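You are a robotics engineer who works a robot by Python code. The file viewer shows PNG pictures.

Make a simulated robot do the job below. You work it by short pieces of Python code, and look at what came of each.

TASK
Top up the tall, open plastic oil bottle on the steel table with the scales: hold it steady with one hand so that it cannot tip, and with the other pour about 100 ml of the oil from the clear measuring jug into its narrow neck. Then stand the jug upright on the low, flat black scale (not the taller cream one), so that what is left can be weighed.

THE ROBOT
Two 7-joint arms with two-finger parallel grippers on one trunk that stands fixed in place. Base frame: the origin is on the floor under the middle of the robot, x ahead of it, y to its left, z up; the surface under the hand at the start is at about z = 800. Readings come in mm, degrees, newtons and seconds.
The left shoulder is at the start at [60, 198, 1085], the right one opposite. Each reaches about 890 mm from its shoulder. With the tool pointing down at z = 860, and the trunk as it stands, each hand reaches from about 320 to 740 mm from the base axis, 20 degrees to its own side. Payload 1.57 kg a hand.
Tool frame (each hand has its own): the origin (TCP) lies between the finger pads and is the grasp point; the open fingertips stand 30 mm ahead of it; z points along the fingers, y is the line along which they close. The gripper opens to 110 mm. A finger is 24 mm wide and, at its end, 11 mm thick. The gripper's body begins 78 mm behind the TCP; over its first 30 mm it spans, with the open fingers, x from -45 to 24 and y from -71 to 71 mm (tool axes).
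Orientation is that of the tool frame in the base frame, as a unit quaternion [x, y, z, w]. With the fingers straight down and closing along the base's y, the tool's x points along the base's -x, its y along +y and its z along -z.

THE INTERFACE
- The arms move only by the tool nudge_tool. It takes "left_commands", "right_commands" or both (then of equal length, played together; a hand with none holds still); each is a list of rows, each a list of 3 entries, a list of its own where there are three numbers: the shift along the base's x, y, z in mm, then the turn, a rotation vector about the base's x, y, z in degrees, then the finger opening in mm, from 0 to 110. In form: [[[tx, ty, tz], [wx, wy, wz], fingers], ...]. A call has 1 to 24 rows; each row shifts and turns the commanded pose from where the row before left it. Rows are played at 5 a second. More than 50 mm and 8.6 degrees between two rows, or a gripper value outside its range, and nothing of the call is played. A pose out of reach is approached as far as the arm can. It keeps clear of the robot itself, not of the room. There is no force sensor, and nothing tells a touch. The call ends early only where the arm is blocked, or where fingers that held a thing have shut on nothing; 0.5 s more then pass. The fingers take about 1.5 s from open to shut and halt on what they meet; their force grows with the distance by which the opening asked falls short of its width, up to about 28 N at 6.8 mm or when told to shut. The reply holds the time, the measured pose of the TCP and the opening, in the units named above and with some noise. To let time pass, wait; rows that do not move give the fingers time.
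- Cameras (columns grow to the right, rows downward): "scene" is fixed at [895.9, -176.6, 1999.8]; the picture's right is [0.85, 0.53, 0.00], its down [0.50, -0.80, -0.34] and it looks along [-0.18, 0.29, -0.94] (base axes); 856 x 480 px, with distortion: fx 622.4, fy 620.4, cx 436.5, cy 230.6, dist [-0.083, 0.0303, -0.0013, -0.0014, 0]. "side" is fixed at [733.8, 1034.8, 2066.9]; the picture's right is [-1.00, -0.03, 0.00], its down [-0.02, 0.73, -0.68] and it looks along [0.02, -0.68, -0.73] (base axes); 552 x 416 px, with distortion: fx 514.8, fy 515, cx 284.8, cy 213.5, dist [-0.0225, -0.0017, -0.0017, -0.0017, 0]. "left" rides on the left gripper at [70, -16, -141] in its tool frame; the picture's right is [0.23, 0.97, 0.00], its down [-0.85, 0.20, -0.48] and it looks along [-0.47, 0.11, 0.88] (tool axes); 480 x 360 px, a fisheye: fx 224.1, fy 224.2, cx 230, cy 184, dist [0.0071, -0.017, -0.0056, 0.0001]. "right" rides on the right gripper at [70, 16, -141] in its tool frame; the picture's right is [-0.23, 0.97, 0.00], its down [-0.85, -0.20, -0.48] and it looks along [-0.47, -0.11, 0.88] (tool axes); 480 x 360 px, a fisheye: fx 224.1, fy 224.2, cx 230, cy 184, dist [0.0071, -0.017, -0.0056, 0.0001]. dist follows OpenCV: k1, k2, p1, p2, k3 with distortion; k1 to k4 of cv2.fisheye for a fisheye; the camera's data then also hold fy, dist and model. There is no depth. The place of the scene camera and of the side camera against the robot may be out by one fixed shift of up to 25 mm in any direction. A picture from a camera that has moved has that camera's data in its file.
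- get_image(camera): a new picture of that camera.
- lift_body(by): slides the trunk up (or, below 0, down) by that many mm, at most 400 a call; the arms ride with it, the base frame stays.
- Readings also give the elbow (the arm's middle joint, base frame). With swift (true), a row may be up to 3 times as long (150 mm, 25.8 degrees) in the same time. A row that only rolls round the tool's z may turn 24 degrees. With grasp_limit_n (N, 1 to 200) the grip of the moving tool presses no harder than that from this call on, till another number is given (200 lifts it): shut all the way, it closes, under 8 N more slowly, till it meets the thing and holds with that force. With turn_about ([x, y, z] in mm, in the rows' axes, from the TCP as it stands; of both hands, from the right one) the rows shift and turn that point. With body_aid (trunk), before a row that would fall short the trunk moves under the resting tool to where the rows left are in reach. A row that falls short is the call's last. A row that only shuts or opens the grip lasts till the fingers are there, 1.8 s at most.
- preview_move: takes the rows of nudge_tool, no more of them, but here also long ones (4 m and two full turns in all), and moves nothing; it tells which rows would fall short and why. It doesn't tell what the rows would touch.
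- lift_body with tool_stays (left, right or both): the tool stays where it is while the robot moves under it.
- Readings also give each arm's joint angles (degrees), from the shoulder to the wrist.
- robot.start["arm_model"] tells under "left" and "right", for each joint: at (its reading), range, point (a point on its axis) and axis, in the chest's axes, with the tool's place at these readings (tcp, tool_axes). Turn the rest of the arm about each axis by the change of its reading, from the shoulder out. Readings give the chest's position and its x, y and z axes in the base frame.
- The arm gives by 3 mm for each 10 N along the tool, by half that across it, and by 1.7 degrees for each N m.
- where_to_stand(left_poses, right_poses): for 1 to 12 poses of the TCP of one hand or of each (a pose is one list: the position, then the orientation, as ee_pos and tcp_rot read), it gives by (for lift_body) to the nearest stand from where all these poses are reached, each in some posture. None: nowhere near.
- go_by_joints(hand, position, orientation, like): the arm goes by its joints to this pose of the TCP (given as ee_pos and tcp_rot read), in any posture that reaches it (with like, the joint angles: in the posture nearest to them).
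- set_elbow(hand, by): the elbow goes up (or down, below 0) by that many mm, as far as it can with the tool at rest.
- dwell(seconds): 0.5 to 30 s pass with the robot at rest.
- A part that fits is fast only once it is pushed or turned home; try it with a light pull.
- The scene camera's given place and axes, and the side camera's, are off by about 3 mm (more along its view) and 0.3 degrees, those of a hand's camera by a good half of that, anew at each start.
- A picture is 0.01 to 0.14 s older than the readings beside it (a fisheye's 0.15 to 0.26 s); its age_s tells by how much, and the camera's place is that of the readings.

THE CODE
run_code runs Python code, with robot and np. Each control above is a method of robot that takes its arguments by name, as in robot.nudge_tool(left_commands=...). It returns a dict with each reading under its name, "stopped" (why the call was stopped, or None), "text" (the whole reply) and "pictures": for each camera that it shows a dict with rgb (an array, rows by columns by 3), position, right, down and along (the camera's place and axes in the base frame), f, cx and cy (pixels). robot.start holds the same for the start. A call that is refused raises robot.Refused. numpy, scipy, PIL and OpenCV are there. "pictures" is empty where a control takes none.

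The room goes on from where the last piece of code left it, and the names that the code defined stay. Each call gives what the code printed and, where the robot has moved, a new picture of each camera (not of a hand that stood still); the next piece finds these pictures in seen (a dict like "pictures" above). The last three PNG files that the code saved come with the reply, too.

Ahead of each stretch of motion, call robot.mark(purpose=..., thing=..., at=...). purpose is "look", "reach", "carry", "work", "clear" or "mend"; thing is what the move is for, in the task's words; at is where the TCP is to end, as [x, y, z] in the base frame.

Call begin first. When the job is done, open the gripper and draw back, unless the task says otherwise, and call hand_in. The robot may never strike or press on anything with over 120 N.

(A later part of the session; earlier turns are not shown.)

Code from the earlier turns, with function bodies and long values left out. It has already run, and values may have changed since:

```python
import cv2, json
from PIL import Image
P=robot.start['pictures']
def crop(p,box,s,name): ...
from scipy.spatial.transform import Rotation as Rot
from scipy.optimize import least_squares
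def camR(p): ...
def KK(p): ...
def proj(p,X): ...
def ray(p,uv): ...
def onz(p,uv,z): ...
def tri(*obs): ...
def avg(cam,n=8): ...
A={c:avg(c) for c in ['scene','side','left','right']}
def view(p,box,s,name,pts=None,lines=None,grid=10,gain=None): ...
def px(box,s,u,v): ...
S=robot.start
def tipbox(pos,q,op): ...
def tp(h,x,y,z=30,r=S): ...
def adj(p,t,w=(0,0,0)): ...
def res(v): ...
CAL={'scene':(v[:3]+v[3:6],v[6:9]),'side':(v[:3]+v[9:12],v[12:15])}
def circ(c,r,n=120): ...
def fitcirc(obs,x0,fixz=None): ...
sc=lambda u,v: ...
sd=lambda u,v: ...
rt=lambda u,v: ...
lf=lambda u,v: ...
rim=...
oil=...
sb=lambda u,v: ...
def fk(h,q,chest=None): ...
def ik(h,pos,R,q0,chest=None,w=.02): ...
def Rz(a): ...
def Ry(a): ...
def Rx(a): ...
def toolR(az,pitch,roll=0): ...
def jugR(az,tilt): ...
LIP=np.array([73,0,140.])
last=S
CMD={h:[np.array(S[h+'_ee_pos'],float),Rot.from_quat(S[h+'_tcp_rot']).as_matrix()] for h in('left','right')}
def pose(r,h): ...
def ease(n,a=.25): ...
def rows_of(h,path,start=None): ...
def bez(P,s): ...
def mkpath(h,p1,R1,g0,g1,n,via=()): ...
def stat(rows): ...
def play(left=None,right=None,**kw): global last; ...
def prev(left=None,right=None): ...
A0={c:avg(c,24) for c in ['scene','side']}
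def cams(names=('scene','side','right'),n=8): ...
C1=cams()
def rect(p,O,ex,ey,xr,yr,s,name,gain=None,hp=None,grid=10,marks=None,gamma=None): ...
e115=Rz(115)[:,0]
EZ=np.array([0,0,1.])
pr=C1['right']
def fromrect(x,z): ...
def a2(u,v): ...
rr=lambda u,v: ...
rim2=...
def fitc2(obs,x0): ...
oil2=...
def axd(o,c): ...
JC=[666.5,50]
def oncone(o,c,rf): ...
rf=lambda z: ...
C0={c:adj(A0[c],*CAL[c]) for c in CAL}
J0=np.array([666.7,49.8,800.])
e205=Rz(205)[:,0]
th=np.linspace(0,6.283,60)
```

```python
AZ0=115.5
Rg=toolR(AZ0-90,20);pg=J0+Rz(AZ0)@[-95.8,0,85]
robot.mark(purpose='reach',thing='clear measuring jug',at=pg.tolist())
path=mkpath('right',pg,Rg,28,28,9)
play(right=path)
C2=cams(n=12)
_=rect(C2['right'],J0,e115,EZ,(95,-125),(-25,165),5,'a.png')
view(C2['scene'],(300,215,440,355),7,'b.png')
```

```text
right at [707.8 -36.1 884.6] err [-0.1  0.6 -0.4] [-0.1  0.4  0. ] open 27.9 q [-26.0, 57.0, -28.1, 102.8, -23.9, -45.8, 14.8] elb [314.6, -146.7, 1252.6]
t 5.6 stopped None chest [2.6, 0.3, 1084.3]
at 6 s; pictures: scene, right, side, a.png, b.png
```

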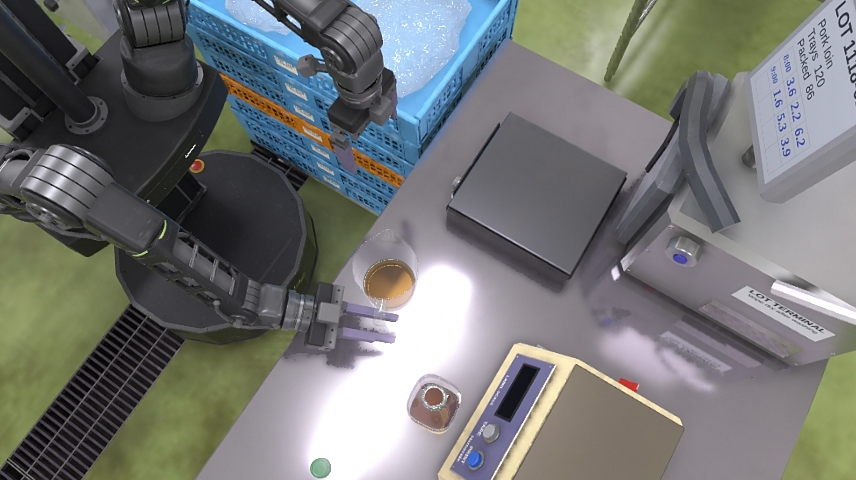

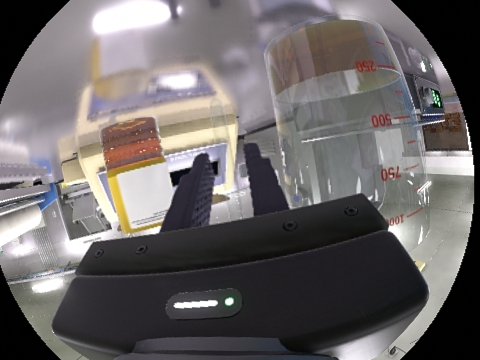

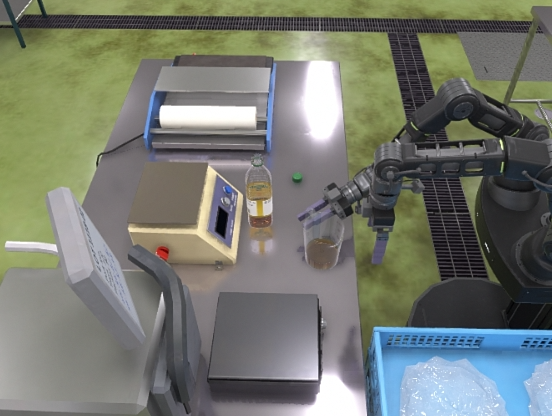

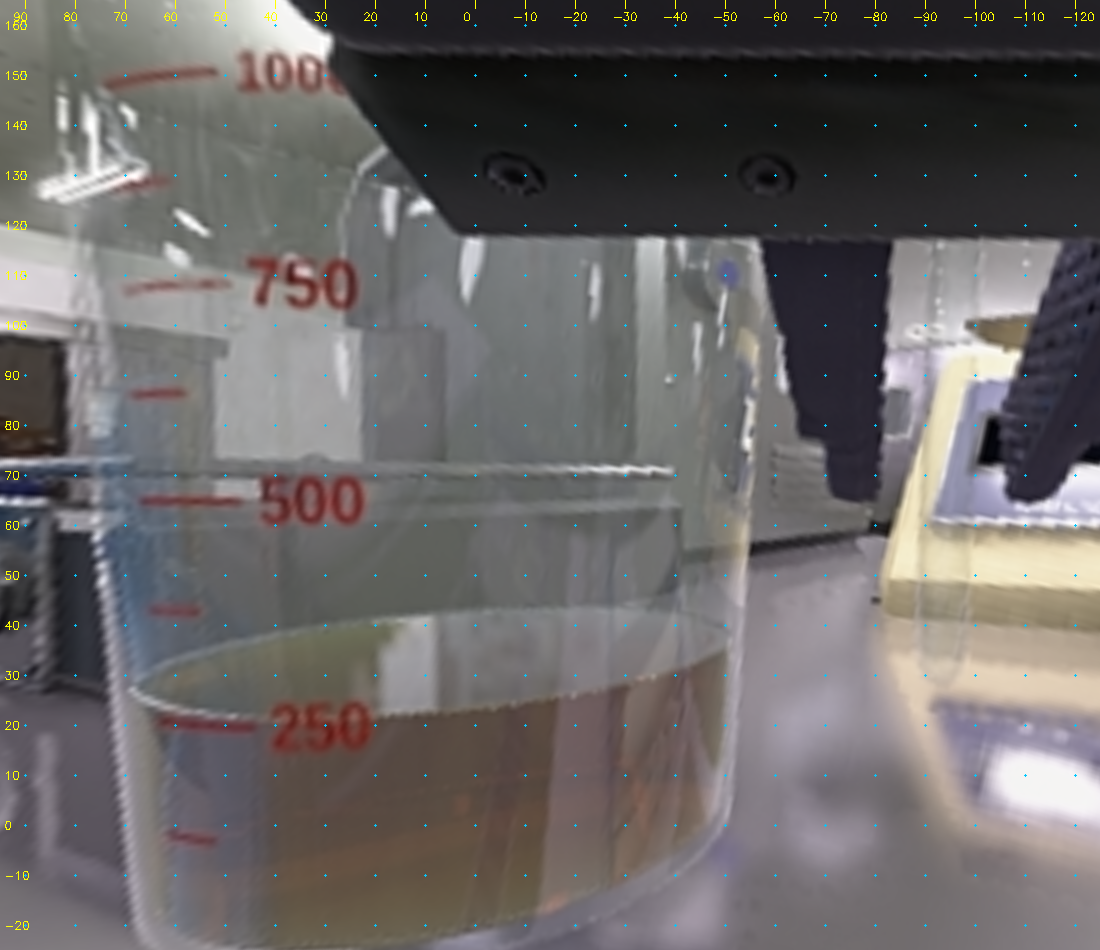

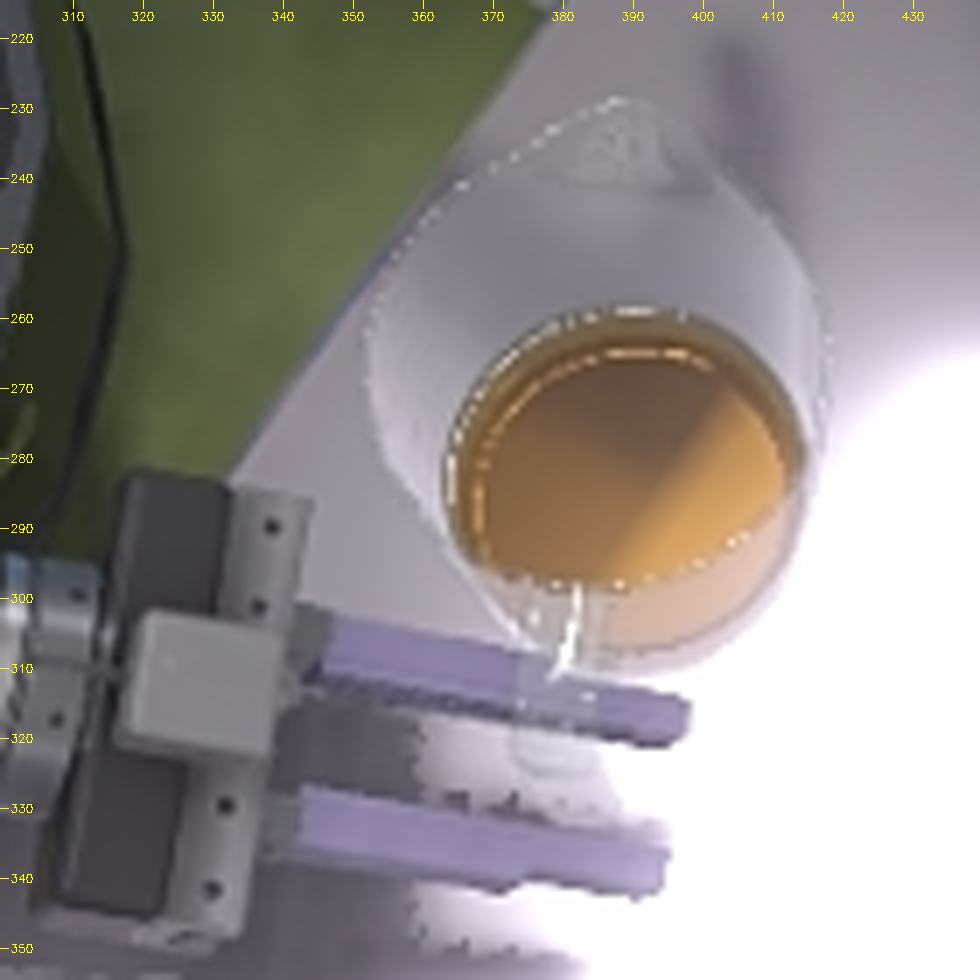

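```python
REF=C2['right'];REFpose=pose(last,'right')
R1=jugR(AZ0,-1.7)@jugR(AZ0,0).T@Rg
play(right=[(pg,R1,0),(pg,R1,0)])
Cg=cams(('right',),6)
robot.mark(purpose='carry',thing='clear measuring jug',at=[870,-325,1125])
R2=jugR(AZ0,-3)@jugR(AZ0,0).T@Rg
play(right=mkpath('right',pg+[0,-5,45],R2,0,0,5))
C3=cams(n=12)
_=rect(C3['right'],J0+[0,-5,45],e115,EZ,(95,-125),(-25,165),5,'a.png')
```

```text
right at [706.3 -36.9 886.6] err [-1.6 -0.2  1.6] [ 0.1 -0.1  0.2] open 9.9 q [-25.1, 56.9, -27.3, 102.5, -24.7, -46.0, 16.3] elb [314.3, -151.1, 1250.8]
t 6.1 stopped None chest [2.6, 0.3, 1084.3]
right at [707.2 -42.6 931.5] err [-0.7 -0.9  1.5] [-0.2 -0.3  0.2] open 9.8 q [-27.2, 49.9, -28.7, 105.0, -29.0, -42.0, 20.0] elb [294.6, -165.6, 1280.2]
t 7.6 stopped None chest [1.8, 1.4, 1083.9]
at 8 s; pictures: scene, right, side, a.png
```

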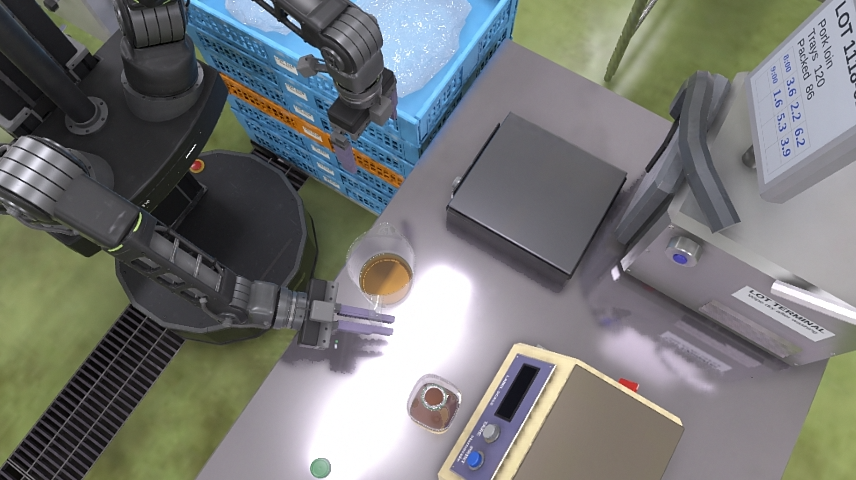

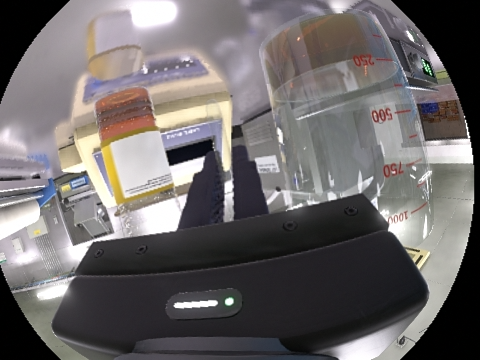

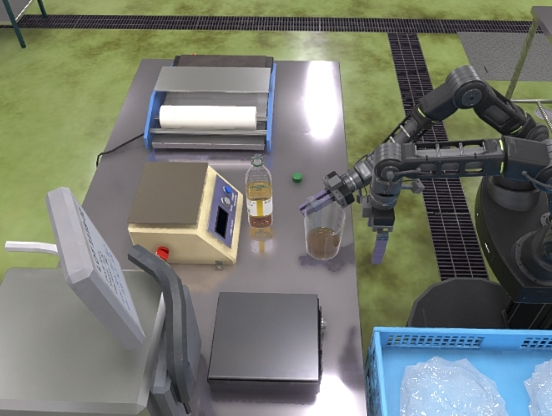

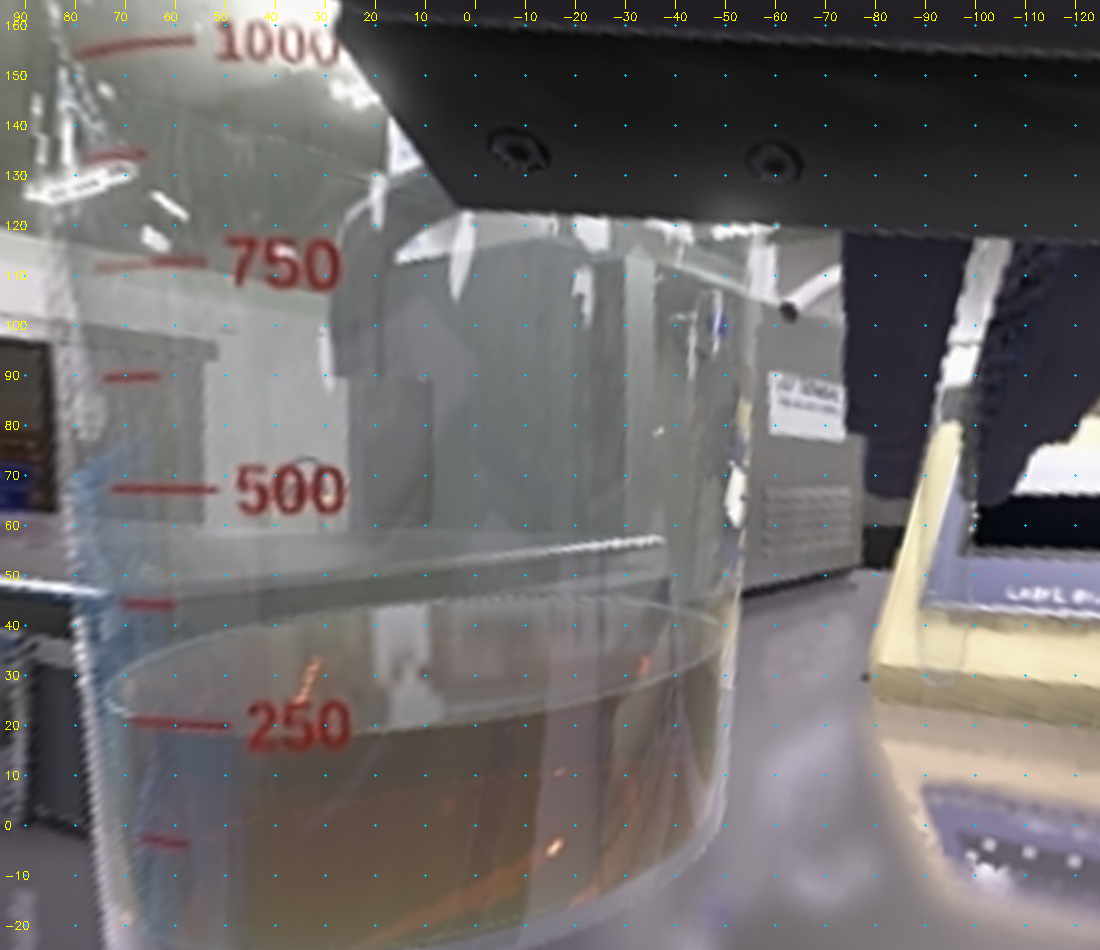

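```python
from scipy.ndimage import map_coordinates, gaussian_filter
def redness(p):
    f=p['flt'] if 'flt' in p else p['rgb'].astype(float)
    a=np.log((f[...,0]+10)/(f[...,1]+10)).astype(np.float32)
    return np.clip(a-cv2.morphologyEx(a,cv2.MORPH_OPEN,np.ones((7,7))),0,.8)
rf=lambda z:50.7+z*.065
def cone_pts(p,uvs):
    out=[]
    for uv in uvs:
        d=ray(p,uv);ts=np.linspace(60,300,4801);X=p['position']+ts[:,None]*d
        e=np.linalg.norm(X[:,:2]-J0[:2],axis=1)-rf(X[:,2]-800)
        out.append(X[np.argmax(e<0)] if (e<0).any() else [np.nan]*3)
    return (np.array(out)-J0)@jugR(AZ0,0)
rd=redness(REF);m=np.zeros(rd.shape,bool);m[35:232,350:428]=True
mk=cv2.dilate(((rd>.25)&m).astype(np.uint8),np.ones((5,5)))>0
vv,uu=np.nonzero(mk);MP=cone_pts(REF,np.c_[uu,vv]);ok=~np.isnan(MP[:,0]);MP=MP[ok];vv=vv[ok];uu=uu[ok];print(len(MP))
GP=np.array([-95.8,0,85.])
RJT0=REFpose[1].T@jugR(AZ0,0);GT0=REFpose[1].T@(J0+jugR(AZ0,0)@GP-REFpose[0])
CT_R=REFpose[1].T@camR(REF).T;CT_p=REFpose[1].T@(REF['position']-REFpose[0]);print(CT_p)
def toolfromcam(p):
    R=camR(p).T@CT_R.T;R=Rot.from_matrix(R).as_matrix();return p['position']-R@CT_p,R
TV=np.zeros(6)
def track(p,show=True):
    global TV
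    tp_,tR=toolfromcam(p);im=redness(p)
    def jp(v):
        Rj=tR@RJT0@Rot.from_rotvec(np.radians(v[:3])).as_matrix();return tp_+tR@(GT0+RJT0@v[3:])-Rj@GP,Rj
    v=TV.copy()
    for sg in (4,2,.9):
        T=gaussian_filter(rd,sg)[vv,uu];I=gaussian_filter(im,sg)
        def f(v):
            o,Rj=jp(v);uv=proj(p,o+MP@Rj.T);s=map_coordinates(I,[uv[:,1],uv[:,0]],order=1)
            return np.r_[(s/(s.mean()+1e-6)-T/T.mean())*1.0,v[3:]/[.4,1.,1.]]
        o=least_squares(f,v,diff_step=None);v=o.x
    TV=v;o_,Rj=jp(v);e=Rot.from_matrix(Rj).as_euler('ZXY',degrees=True)
    if show:print('inhand',v.round(2),'rms',np.sqrt(np.mean(o.fun**2)).round(3),'base',o_.round(1),'az,roll,tilt',e.round(2),'lip',(o_+Rj@LIP).round(1))
    return o_,Rj,tp_,tR
LIP=np.array([73,0,143.])
track(REF);track(Cg['right']);o_,Rj,_,_=track(C3['right'])
def jugpts(o,Rj):
    return [o+circ([0,0,146],59.5,60)@Rj.T,o+circ([0,0,0],50.5,60)@Rj.T]
view(C3['scene'],(335,210,425,330),8,'a.png',pts=[o_+Rj@LIP],lines=jugpts(o_,Rj))
# retained volume
g=np.mgrid[-75:75:1.,-60:60:1.,2.3:146:1.].reshape(3,-1).T+.5
ang=np.degrees(np.arctan2(g[:,1],g[:,0]));rad=np.hypot(g[:,0],g[:,1])
rin=47.4+.0635*g[:,2]
sp=14*np.clip((g[:,2]-118)/28,0,1)**1.5*np.clip(1-abs(ang)/26,0,1)
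G1=g[rad<rin+sp];G0=g[rad<rin]
zz=np.linspace(100,146,47);prof=np.c_[47.4+.0635*zz+14*np.clip((zz-118)/28,0,1)**1.5,zz-3*np.clip((zz-118)/28,0,1)**2]
for t in range(52,82,2):
    s,c=np.sin(np.radians(t)),np.cos(np.radians(t));h=lambda G:-G[:,0]*s+G[:,2]*c
    hp=-prof[:,0]*s+prof[:,1]*c
    print(t,'tip',(h(G1)<hp[-1]).sum()//1000,'crest',(h(G1)<hp.max()).sum()//1000,'plain rim',(h(G0)<-56.7*s+146*c).sum()//1000)
```

```text
1690
[  69.54114675   17.0929752  -142.55531946]
inhand [ 0.    0.    0.   -0.   -0.   -0.01] rms 0.002 base [666.7  49.8 800. ] az,roll,tilt [115.5   0.    0. ] lip [635.3 115.7 943. ]
inhand [-0.03  0.66  1.19  0.22  0.83  0.  ] rms 0.267 base [664.9  51.2 801.3] az,roll,tilt [116.66  -0.33  -1.  ] lip [632.6 113.8 945.6]
inhand [ 0.01  1.61  0.98  0.37  1.43 -0.07] rms 0.317 base [662.   45.1 846.7] az,roll,tilt [116.59  -0.39  -1.  ] lip [629.6 107.7 991. ]
52 tip 404 crest 414 plain rim 577
54 tip 357 crest 372 plain rim 534
56 tip 312 crest 332 plain rim 489
58 tip 269 crest 295 plain rim 443
60 tip 229 crest 260 plain rim 398
62 tip 191 crest 227 plain rim 354
64 tip 155 crest 197 plain rim 311
66 tip 123 crest 169 plain rim 271
68 tip 94 crest 143 plain rim 232
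70 tip 69 crest 120 plain rim 195
72 tip 46 crest 98 plain rim 161
74 tip 28 crest 78 plain rim 128
76 tip 13 crest 59 plain rim 100
78 tip 4 crest 44 plain rim 72
80 tip 0 crest 30 plain rim 48
at 8 s; pictures: a.png
```

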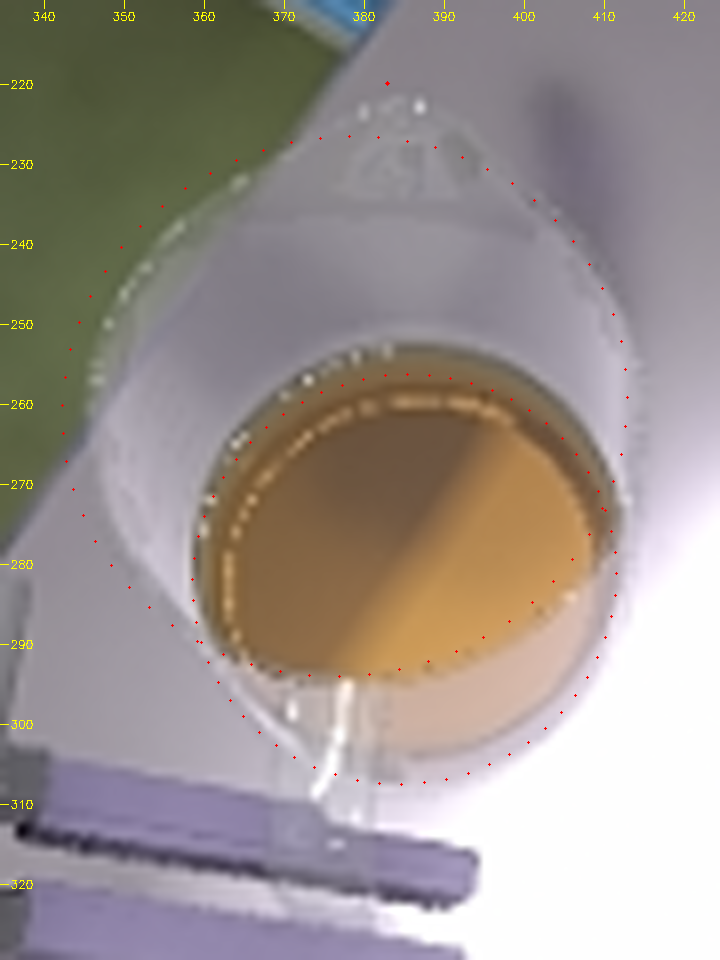

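```python
for i in range(5):
    r=robot.get_image(camera='right');p=r['pictures']['right'];print(p['position'],p['along'],p['right'],p['age_s'])
print(r.keys())
print(REF['position'],REF['along'],REFpose)
def ct(p,ps): return (ps[1].T@(p['position']-ps[0])).round(1),(camR(p)@ps[1]).round(4).tolist()
print(ct(P['right'],pose(S,'right')));print(ct(A['right'],pose(S,'right')));print(ct(REF,REFpose));print(ct(C3['right'],pose(last,'right')));print(ct(seen['right'],pose(last,'right')))
print(last['pictures'].keys())
view(C3['scene'],(335,280,425,350),12,'a.png',pts=tipbox(last['right_ee_pos'],last['right_tcp_rot'],9.8))
view(C2['scene'],(335,285,425,355),12,'b.png',pts=tipbox(REFpose[0],Rot.from_matrix(REFpose[1]).as_quat(),28))
view(C2['scene'],(335,215,425,335),8,'c.png',pts=[J0+jugR(AZ0,0)@LIP],lines=jugpts(J0,jugR(AZ0,0)))
```

```text
[556.4 -93.5 913.9] [0.9364 0.3237 0.1356] [-0.3488  0.9003  0.2601] 0.193
[556.4 -93.5 913.9] [0.9364 0.3237 0.1356] [-0.3488  0.9003  0.2601] 0.193
[556.4 -93.5 913.9] [0.9364 0.3237 0.1356] [-0.3488  0.9003  0.2601] 0.193
[556.4 -93.5 913.9] [0.9364 0.3237 0.1356] [-0.3488  0.9003  0.2601] 0.193
[556.4 -93.5 913.9] [0.9364 0.3237 0.1356] [-0.3488  0.9003  0.2601] 0.193
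dict_keys(['stopped', 'text', 'taken', 'pictures'])
[558.  -88.7 869. ] [0.9352 0.3277 0.1343] (array([707.8, -36.1, 884.6]), array([[-0.31448728, -0.43112097,  0.84571417],
       [-0.1483742 ,  0.9022923 ,  0.40478846],
       [-0.93759418,  0.00181865, -0.34772668]]))
(array([  72. ,   16.6, -141.6]), [[-0.2261, 0.9741, -0.0023], [-0.8546, -0.1996, -0.4792], [-0.4673, -0.1063, 0.8777]])
(array([  72. ,   16.6, -141.6]), [[-0.2261, 0.9741, -0.0023], [-0.8546, -0.1996, -0.4792], [-0.4673, -0.1063, 0.8777]])
(array([  69.5,   17.1, -142.6]), [[-0.2271, 0.9739, -0.0021], [-0.8538, -0.2, -0.4808], [-0.4686, -0.1073, 0.8769]])
(array([  71. ,   18.8, -142.3]), [[-0.2274, 0.9737, -0.0004], [-0.8547, -0.1997, -0.4791], [-0.4666, -0.1085, 0.8778]])
(array([  71. ,   18.8, -142.3]), [[-0.2274, 0.9737, -0.0004], [-0.8547, -0.1997, -0.4791], [-0.4666, -0.1085, 0.8778]])
dict_keys([])
at 8 s; pictures: a.png, b.png, c.png
```

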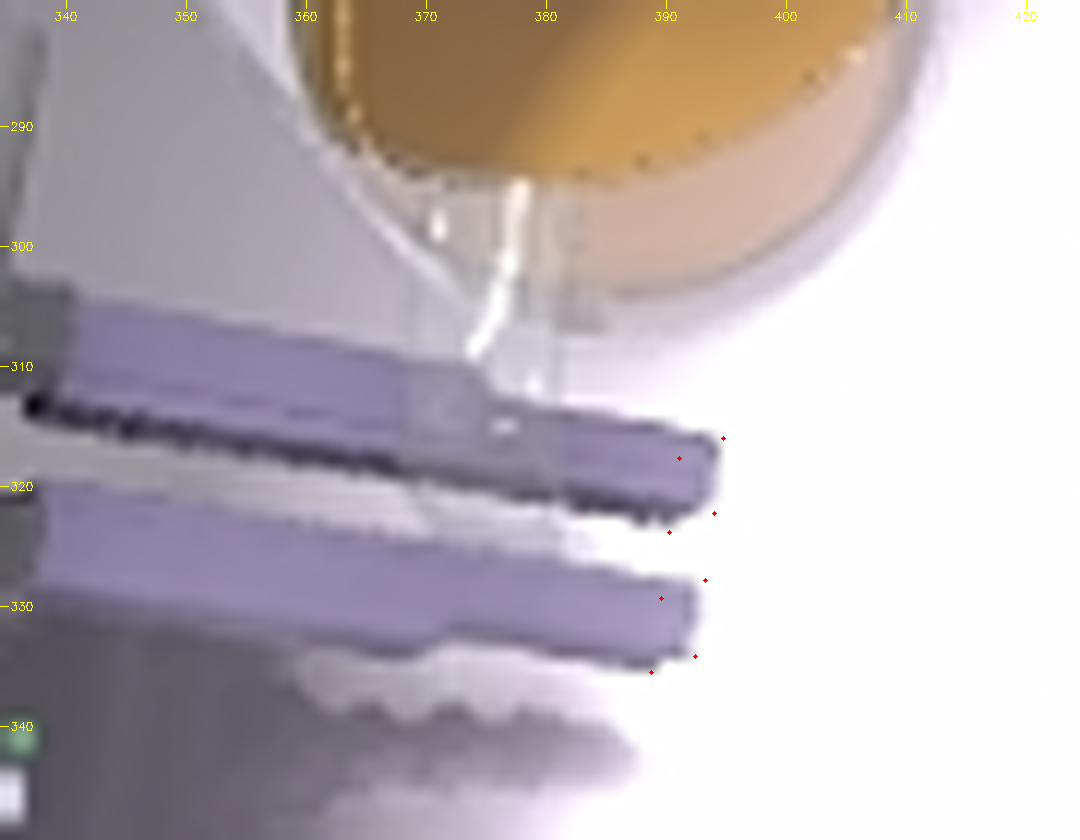

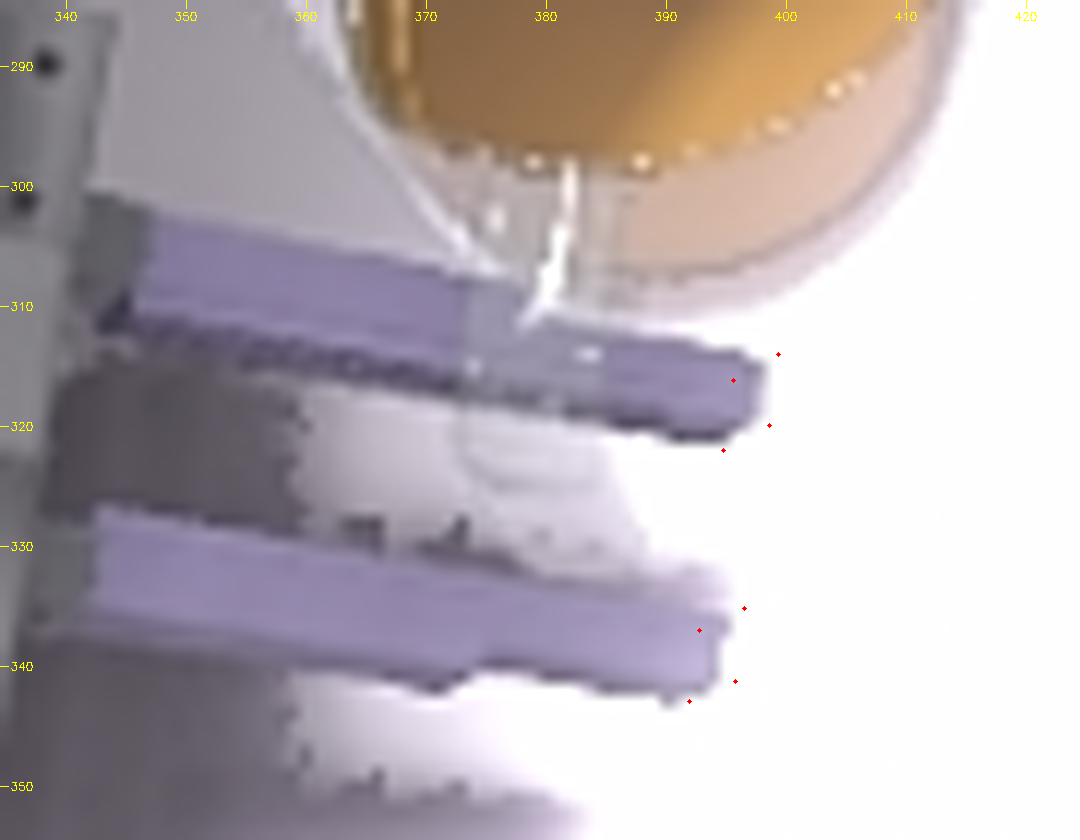

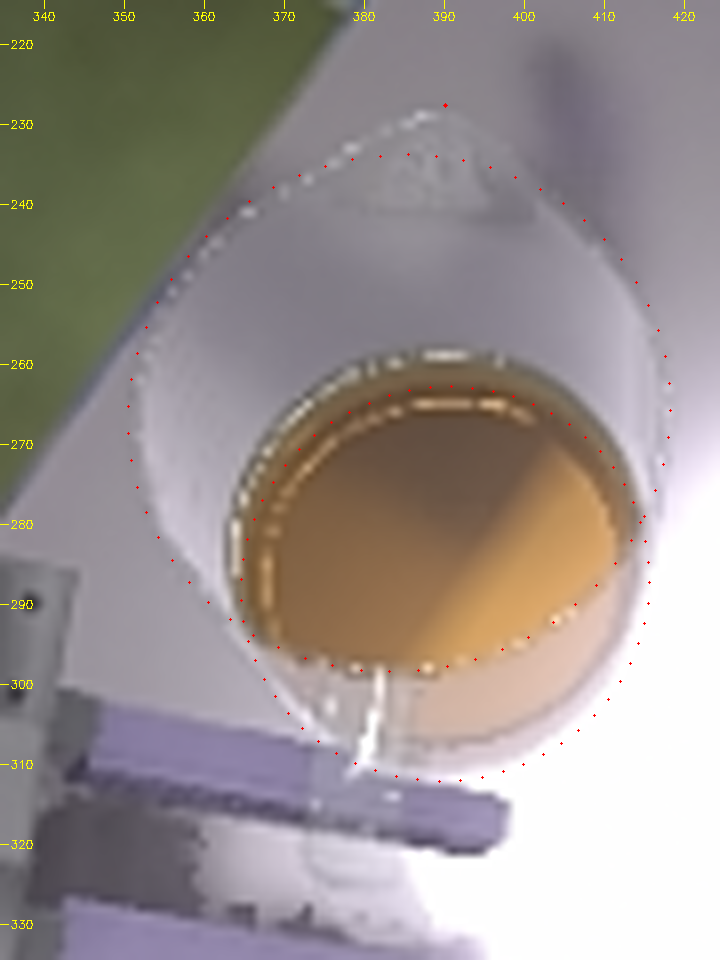

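```python
LIP=np.array([72,0,143.])
RJT=Rg.T@jugR(AZ0,0)@Rot.from_rotvec(np.radians([0,1.6,1.0])).as_matrix()   # jug axes in the tool frame
def tool_for(lip,az,tilt):
    Rj=jugR(az,tilt);return np.array(lip)+Rj@(GP-LIP),Rj@RJT.T
def jug_of(p,R):
    Rj=R@RJT;return p-Rj@GP,Rj
JS=np.vstack([circ([0,0,z],rf(z),48) for z in np.linspace(0,146,20)]+[np.c_[prof[:,0]+2,0*zz,prof[:,1]]])
BOT=np.array([865.2,-104.5,1070])
def botclear(o,Rj):
    W=o+JS@Rj.T;r=np.linalg.norm(W[:,:2]-BOT[:2],axis=1)
    bz=np.linspace(800,BOT[2],136);br=np.interp(bz,[800,1005,1045,1056,1058,1075],[47,47,20,20,16.5,16.5])
    return np.min(np.hypot(np.maximum(r[:,None]-br,0),W[:,2:3]-bz)).round(1)
pw,Rw=tool_for([865,-150,1095],92,30);print(pw)
path=mkpath('right',pw,Rw,0,0,18,via=[[690,-200,1030],[740,-345,1110]])
print([botclear(*jug_of(p,R)) for p,R,g in path])
ext=[(*tool_for([865,-110,1083],92,t),0) for t in (45,55,65,75)]
prev(right=path);prev(right=path+ext)
print([botclear(*jug_of(p,R)) for p,R,g in ext])
```

```text
[ 871.08364756 -324.21287229 1128.67052658]
[np.float64(138.8), np.float64(133.1), np.float64(124.4), np.float64(113.0), np.float64(99.4), np.float64(87.0), np.float64(77.0), np.float64(69.6), np.float64(64.8), np.float64(62.6), np.float64(62.2), np.float64(62.2), np.float64(62.5), np.float64(59.3), np.float64(48.3), np.float64(41.0), np.float64(38.2), np.float64(37.6)]
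[(np.float64(37.98552357148707), np.float64(2.9367260682603678))] every row is in reach
[(np.float64(63.31206872311155), np.float64(15.000120332850667))] every row is in reach
[np.float64(11.8), np.float64(12.5), np.float64(12.4), np.float64(12.4)]
at 8 s; pictures: scene, side
```

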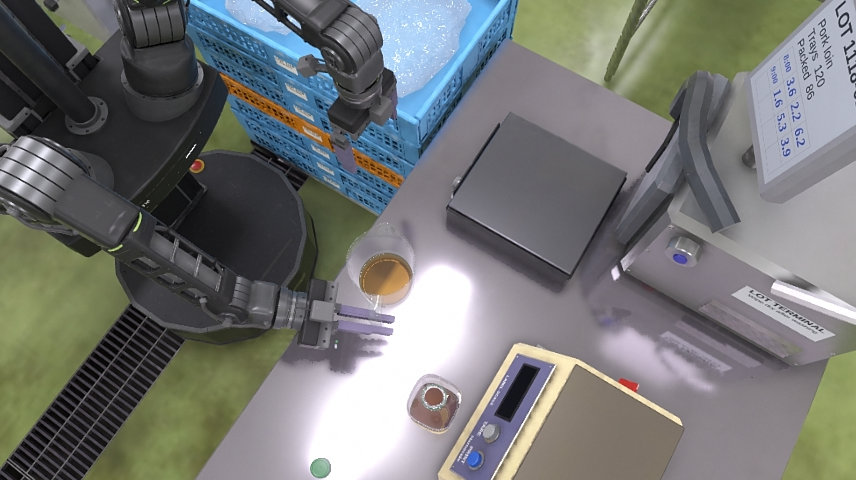

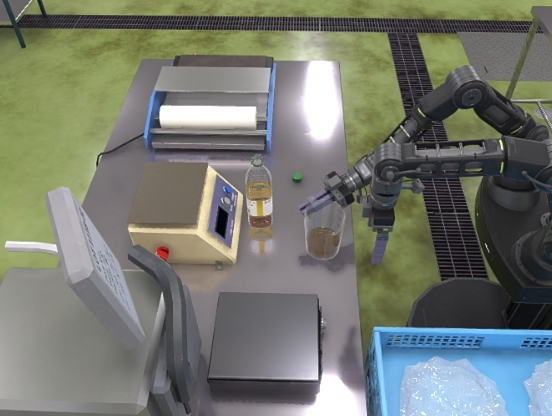

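```python
EX=np.array([1.,0,0]);EY=np.array([0,1.,0])
_=rect(C3['right'],[827,-104.5,800],EY,EZ,(60,-60),(-10,230),5,'a.png')
_=rect(C0['side'],[865.2,-143,800],EX,EZ,(60,-60),(-90,290),3,'b.png',grid=20)
_=rect(C0['side'],[865.2,-104.5,800],EX,EZ,(50,-50),(200,310),9,'c.png')
```

```text
at 8 s; pictures: a.png, b.png, c.png
```

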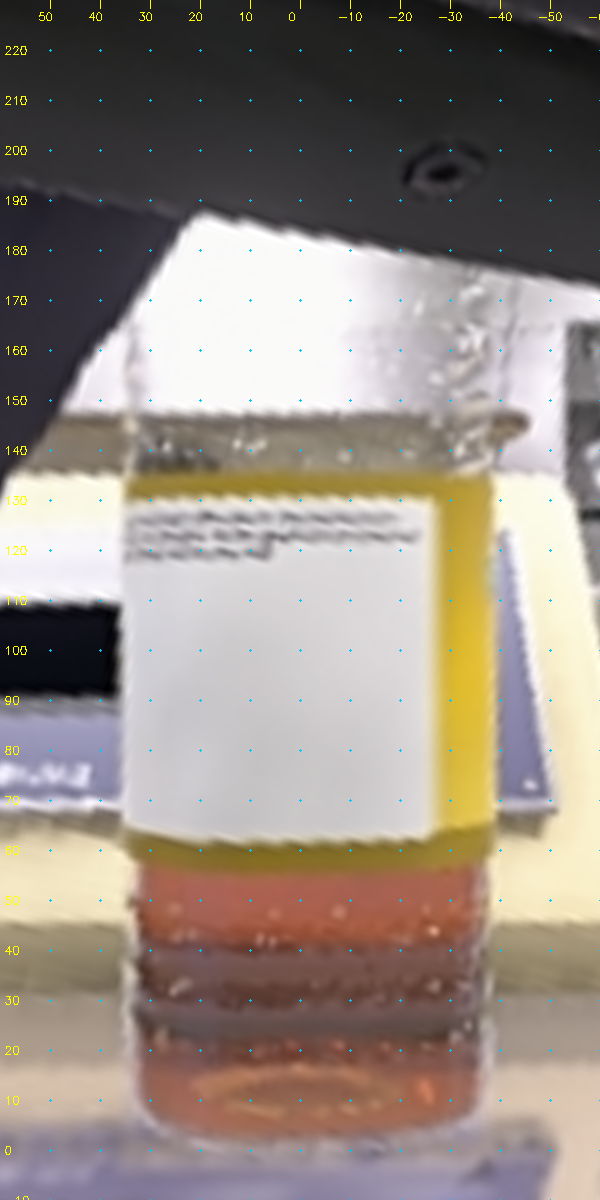

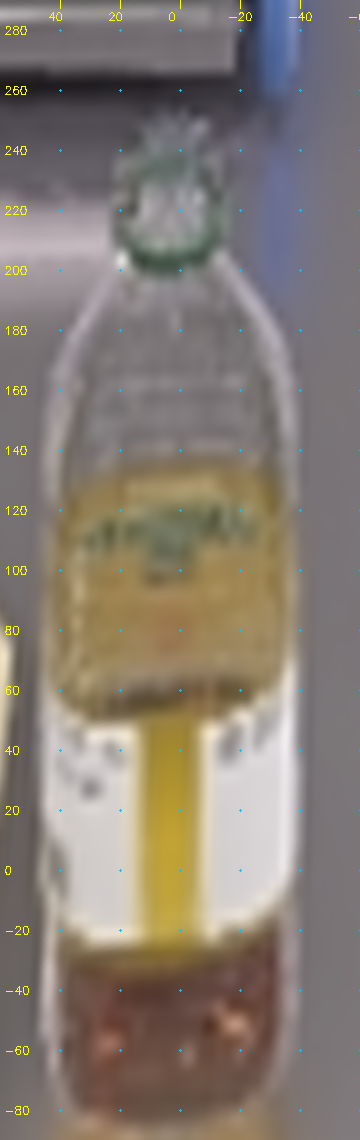

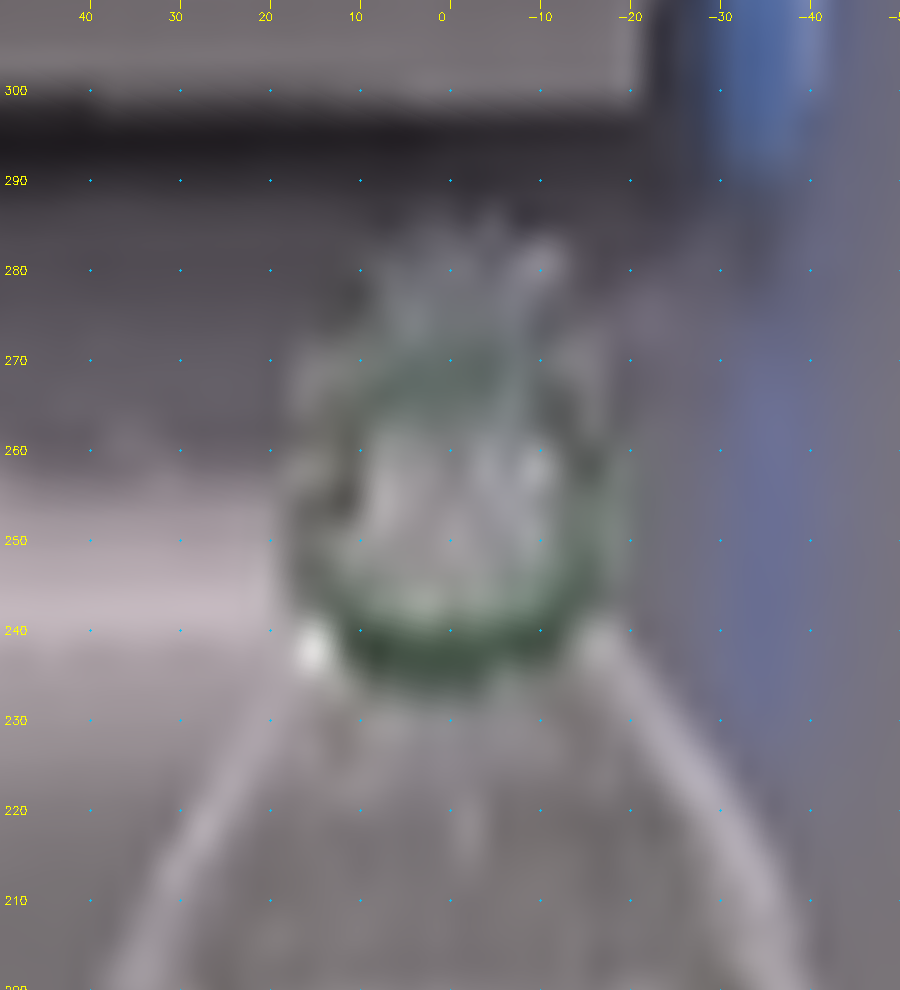

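```python
robot.mark(purpose='carry',thing='clear measuring jug',at=pw.tolist())
play(right=path)
C4=cams(n=8);o_,Rj,_,_=track(C4['right'])
view(C4['scene'],(330,370,470,480),8,'a.png',pts=[o_+Rj@LIP,BOT],lines=jugpts(o_,Rj))
# left-hand approach: pitch up and roll the camera to the top on the way
LAZ,LP=-5,4
RL=toolR(LAZ,LP,180);pl=np.array([BOT[0],BOT[1],968])-RL[:,2]*6;prel=pl-RL[:,2]*105
def leftpath(sign,n=24):
    p0=CMD['left'][0];out=[]
    for s in ease(n,.12):
        out.append((bez([p0,[600,60,1060],prel-RL[:,2]*90,prel],s),toolR(LAZ*s,90+(LP-90)*s,sign*180*s),110))
    return out
for sg in (1,-1): prev(left=leftpath(sg)+[(pl,RL,110)])
```

```text
right at [ 868.5 -322.9 1128.4] err [-2.6  1.3 -0.3] [ 0.   0.2 -0.1] open 9.8 q [-8.8, 47.5, -25.4, 59.0, -60.2, 0.7, 29.1] elb [307.6, -240.1, 1265.7]
t 12.3 stopped None chest [2.3, -0.3, 1084.5]
inhand [-0.    1.69  1.04  0.34  1.65  0.  ] rms 0.389 base [ 866.8 -285.1 1006.4] az,roll,tilt [9.187e+01 3.000e-02 3.012e+01] lip [ 862.5 -151.1 1093.9]
Traceback (most recent call last):
  File "code19", line 14, in <module>
    for sg in (1,-1): prev(left=leftpath(sg)+[(pl,RL,110)])
                      ~~~~^^^^^^^^^^^^^^^^^^^^^^^^^^^^^^^^^
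  File "code8", line 39, in prev
    r=robot.preview_move(**a);print([stat(v) for v in a.values()],r['text']);return r
Refused: the rows must be a list of 1 to 24 entries
at 12 s; pictures: scene, right, side, a.png
```

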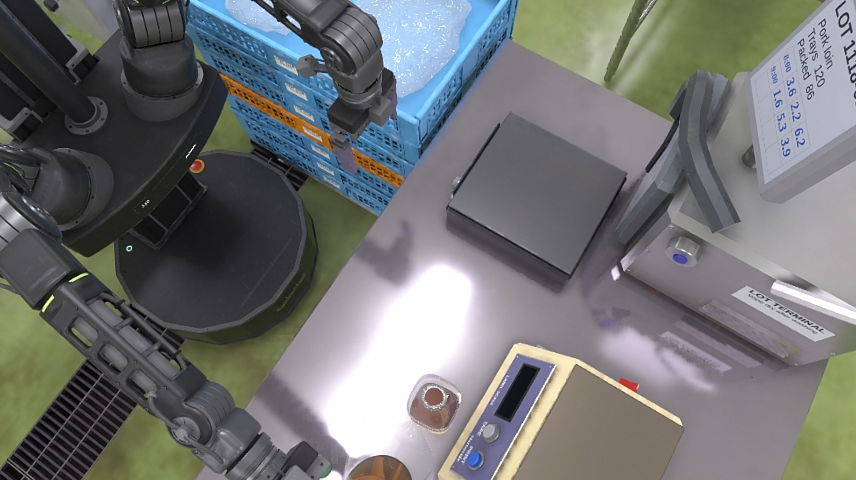

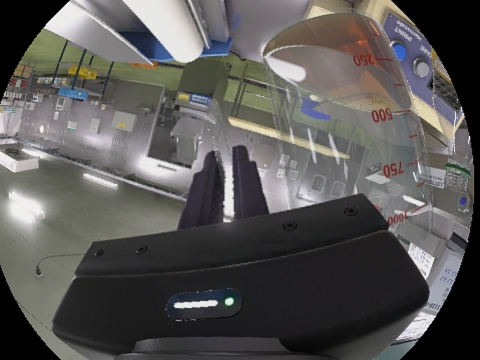

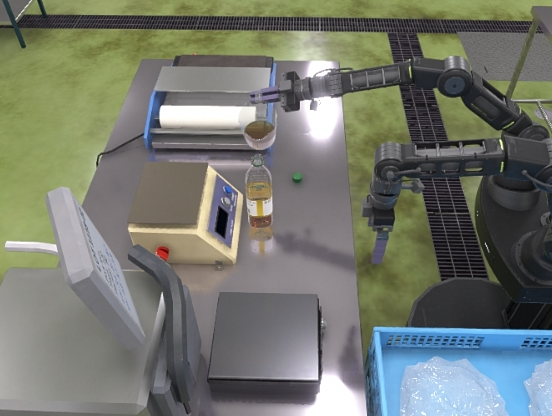

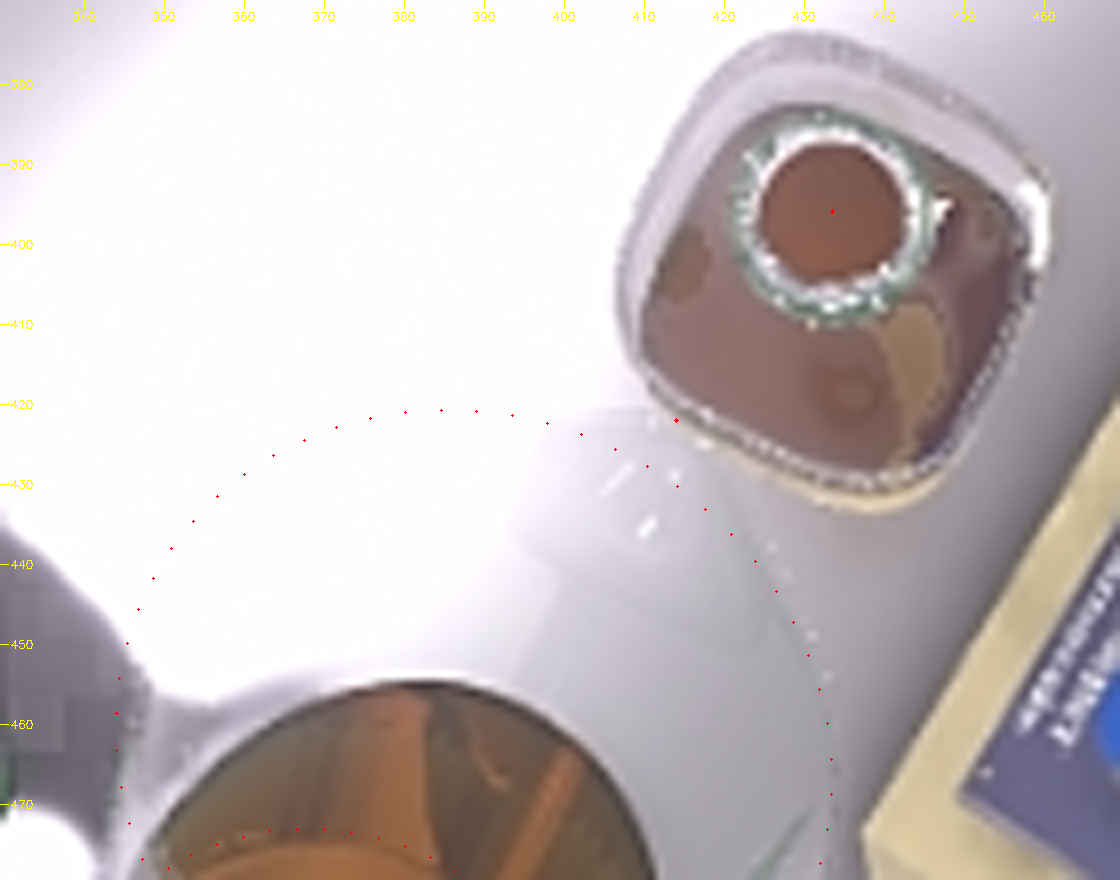

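```python
lp=leftpath(-1,23)
prev(left=lp+[(pl,RL,110)])
q=np.array(last['left_joint angles'])
for p,R,g in lp[::3]+[lp[-1],(pl,RL,0)]:
    q,e=ik('left',p,R,q);pts=fk('left',q)[2];print(p.round(),q,e,pts[3].round(),pts[5].round())
print(last['left_ee_pos'],CMD['left'][0])
```

```text
[(np.float64(105.00032063284378), np.float64(9.807310079731343))] every row is in reach
[ 551.  194. 1084.] [-29.4  26.6 -27.3  78.3  -8.4  78.6   7.7] 0.0 [ 213.  225. 1353.] [ 548.  194. 1327.]
[ 570.  144. 1072.] [-38.7  25.3 -30.9  86.6  -9.7  64.   35.6] 0.0 [ 196.  209. 1363.] [ 523.  145. 1311.]
[ 595.   84. 1054.] [-51.4  28.4 -39.   94.5 -10.3  45.2  69.3] 0.0 [ 185.  174. 1368.] [ 497.   87. 1276.]
[ 623.   28. 1034.] [-64.5  38.8 -50.9  99.3  -2.8  25.9  98.3] 0.0 [ 176.  109. 1358.] [ 478.   33. 1228.]
[ 653.  -21. 1013.] [-71.2  53.2 -57.4 100.4  13.8   8.5 120.4] 0.0 [ 172.   36. 1324.] [ 469.  -12. 1171.]
[686. -59. 995.] [-70.8  65.2 -56.3  97.4  33.4  -7.4 136.9] 0.0 [ 183.  -10. 1279.] [ 471.  -46. 1108.]
[721. -85. 981.] [-63.2  71.6 -47.7  90.3  43.4 -25.7 153.8] 0.0 [ 219.  -16. 1242.] [ 487.  -68. 1045.]
[753. -95. 976.] [-53.4  75.8 -39.   81.6  41.9 -40.3 171. ] 0.0 [ 261.   -3. 1210.] [511. -73. 996.]
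[755. -95. 976.] [-51.6  75.4 -36.8  80.8  41.1 -42.  171. ] 0.0 [ 267.    3. 1209.] [514. -73. 993.]
[ 859. -104.  968.] [-33.7  91.5 -34.2  37.3  56.6 -26.8 146.8] 0.0 [ 327.   41. 1102.] [618. -82. 985.]
[549.1, 198.6, 1084.9] [ 549.8  197.7 1084.2]
at 12 s; pictures: scene, side
```

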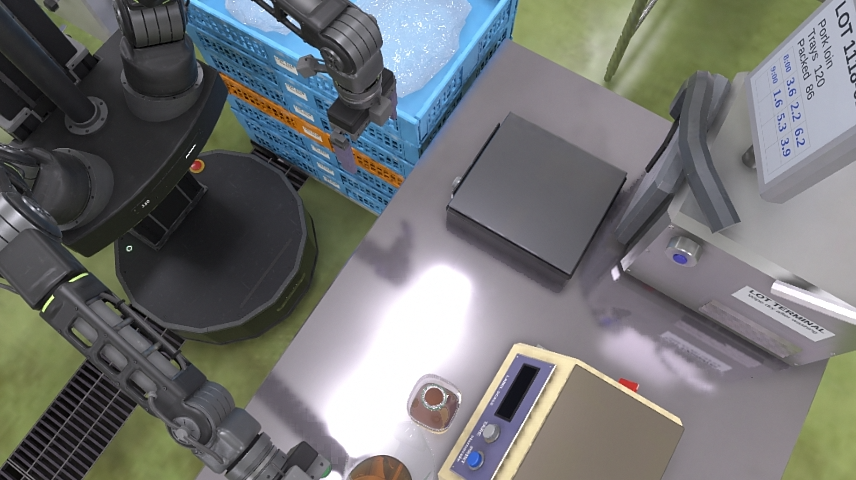

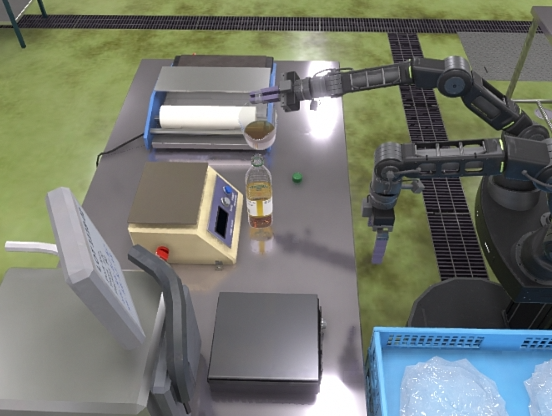

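```python
CMD['left'][0]=np.array([549.2,198.3,1084.5])
robot.mark(purpose='reach',thing='oil bottle',at=pl.tolist())
play(left=leftpath(-1,24),swift=True)
C5=cams(('scene','side','left'),12)
_=rect(C5['left'],[BOT[0],BOT[1],800],EY,EZ,(80,-130),(110,330),5,'a.png')
view(C5['scene'],(310,320,480,460),6,'b.png',pts=tipbox(last['left_ee_pos'],last['left_tcp_rot'],110))
```

```text
left at [753.8 -92.1 976.3] err [-1.1  2.7  0.6] [ 0.1 -0.   0.1] open 110.0 q [-42.1, 69.1, -21.9, 82.4, 35.8, -49.0, 160.4] elb [290.3, 45.0, 1225.5]
t 18.1 stopped None chest [4.0, -1.2, 1083.6]
at 18 s; pictures: scene, left, side, a.png, b.png
```

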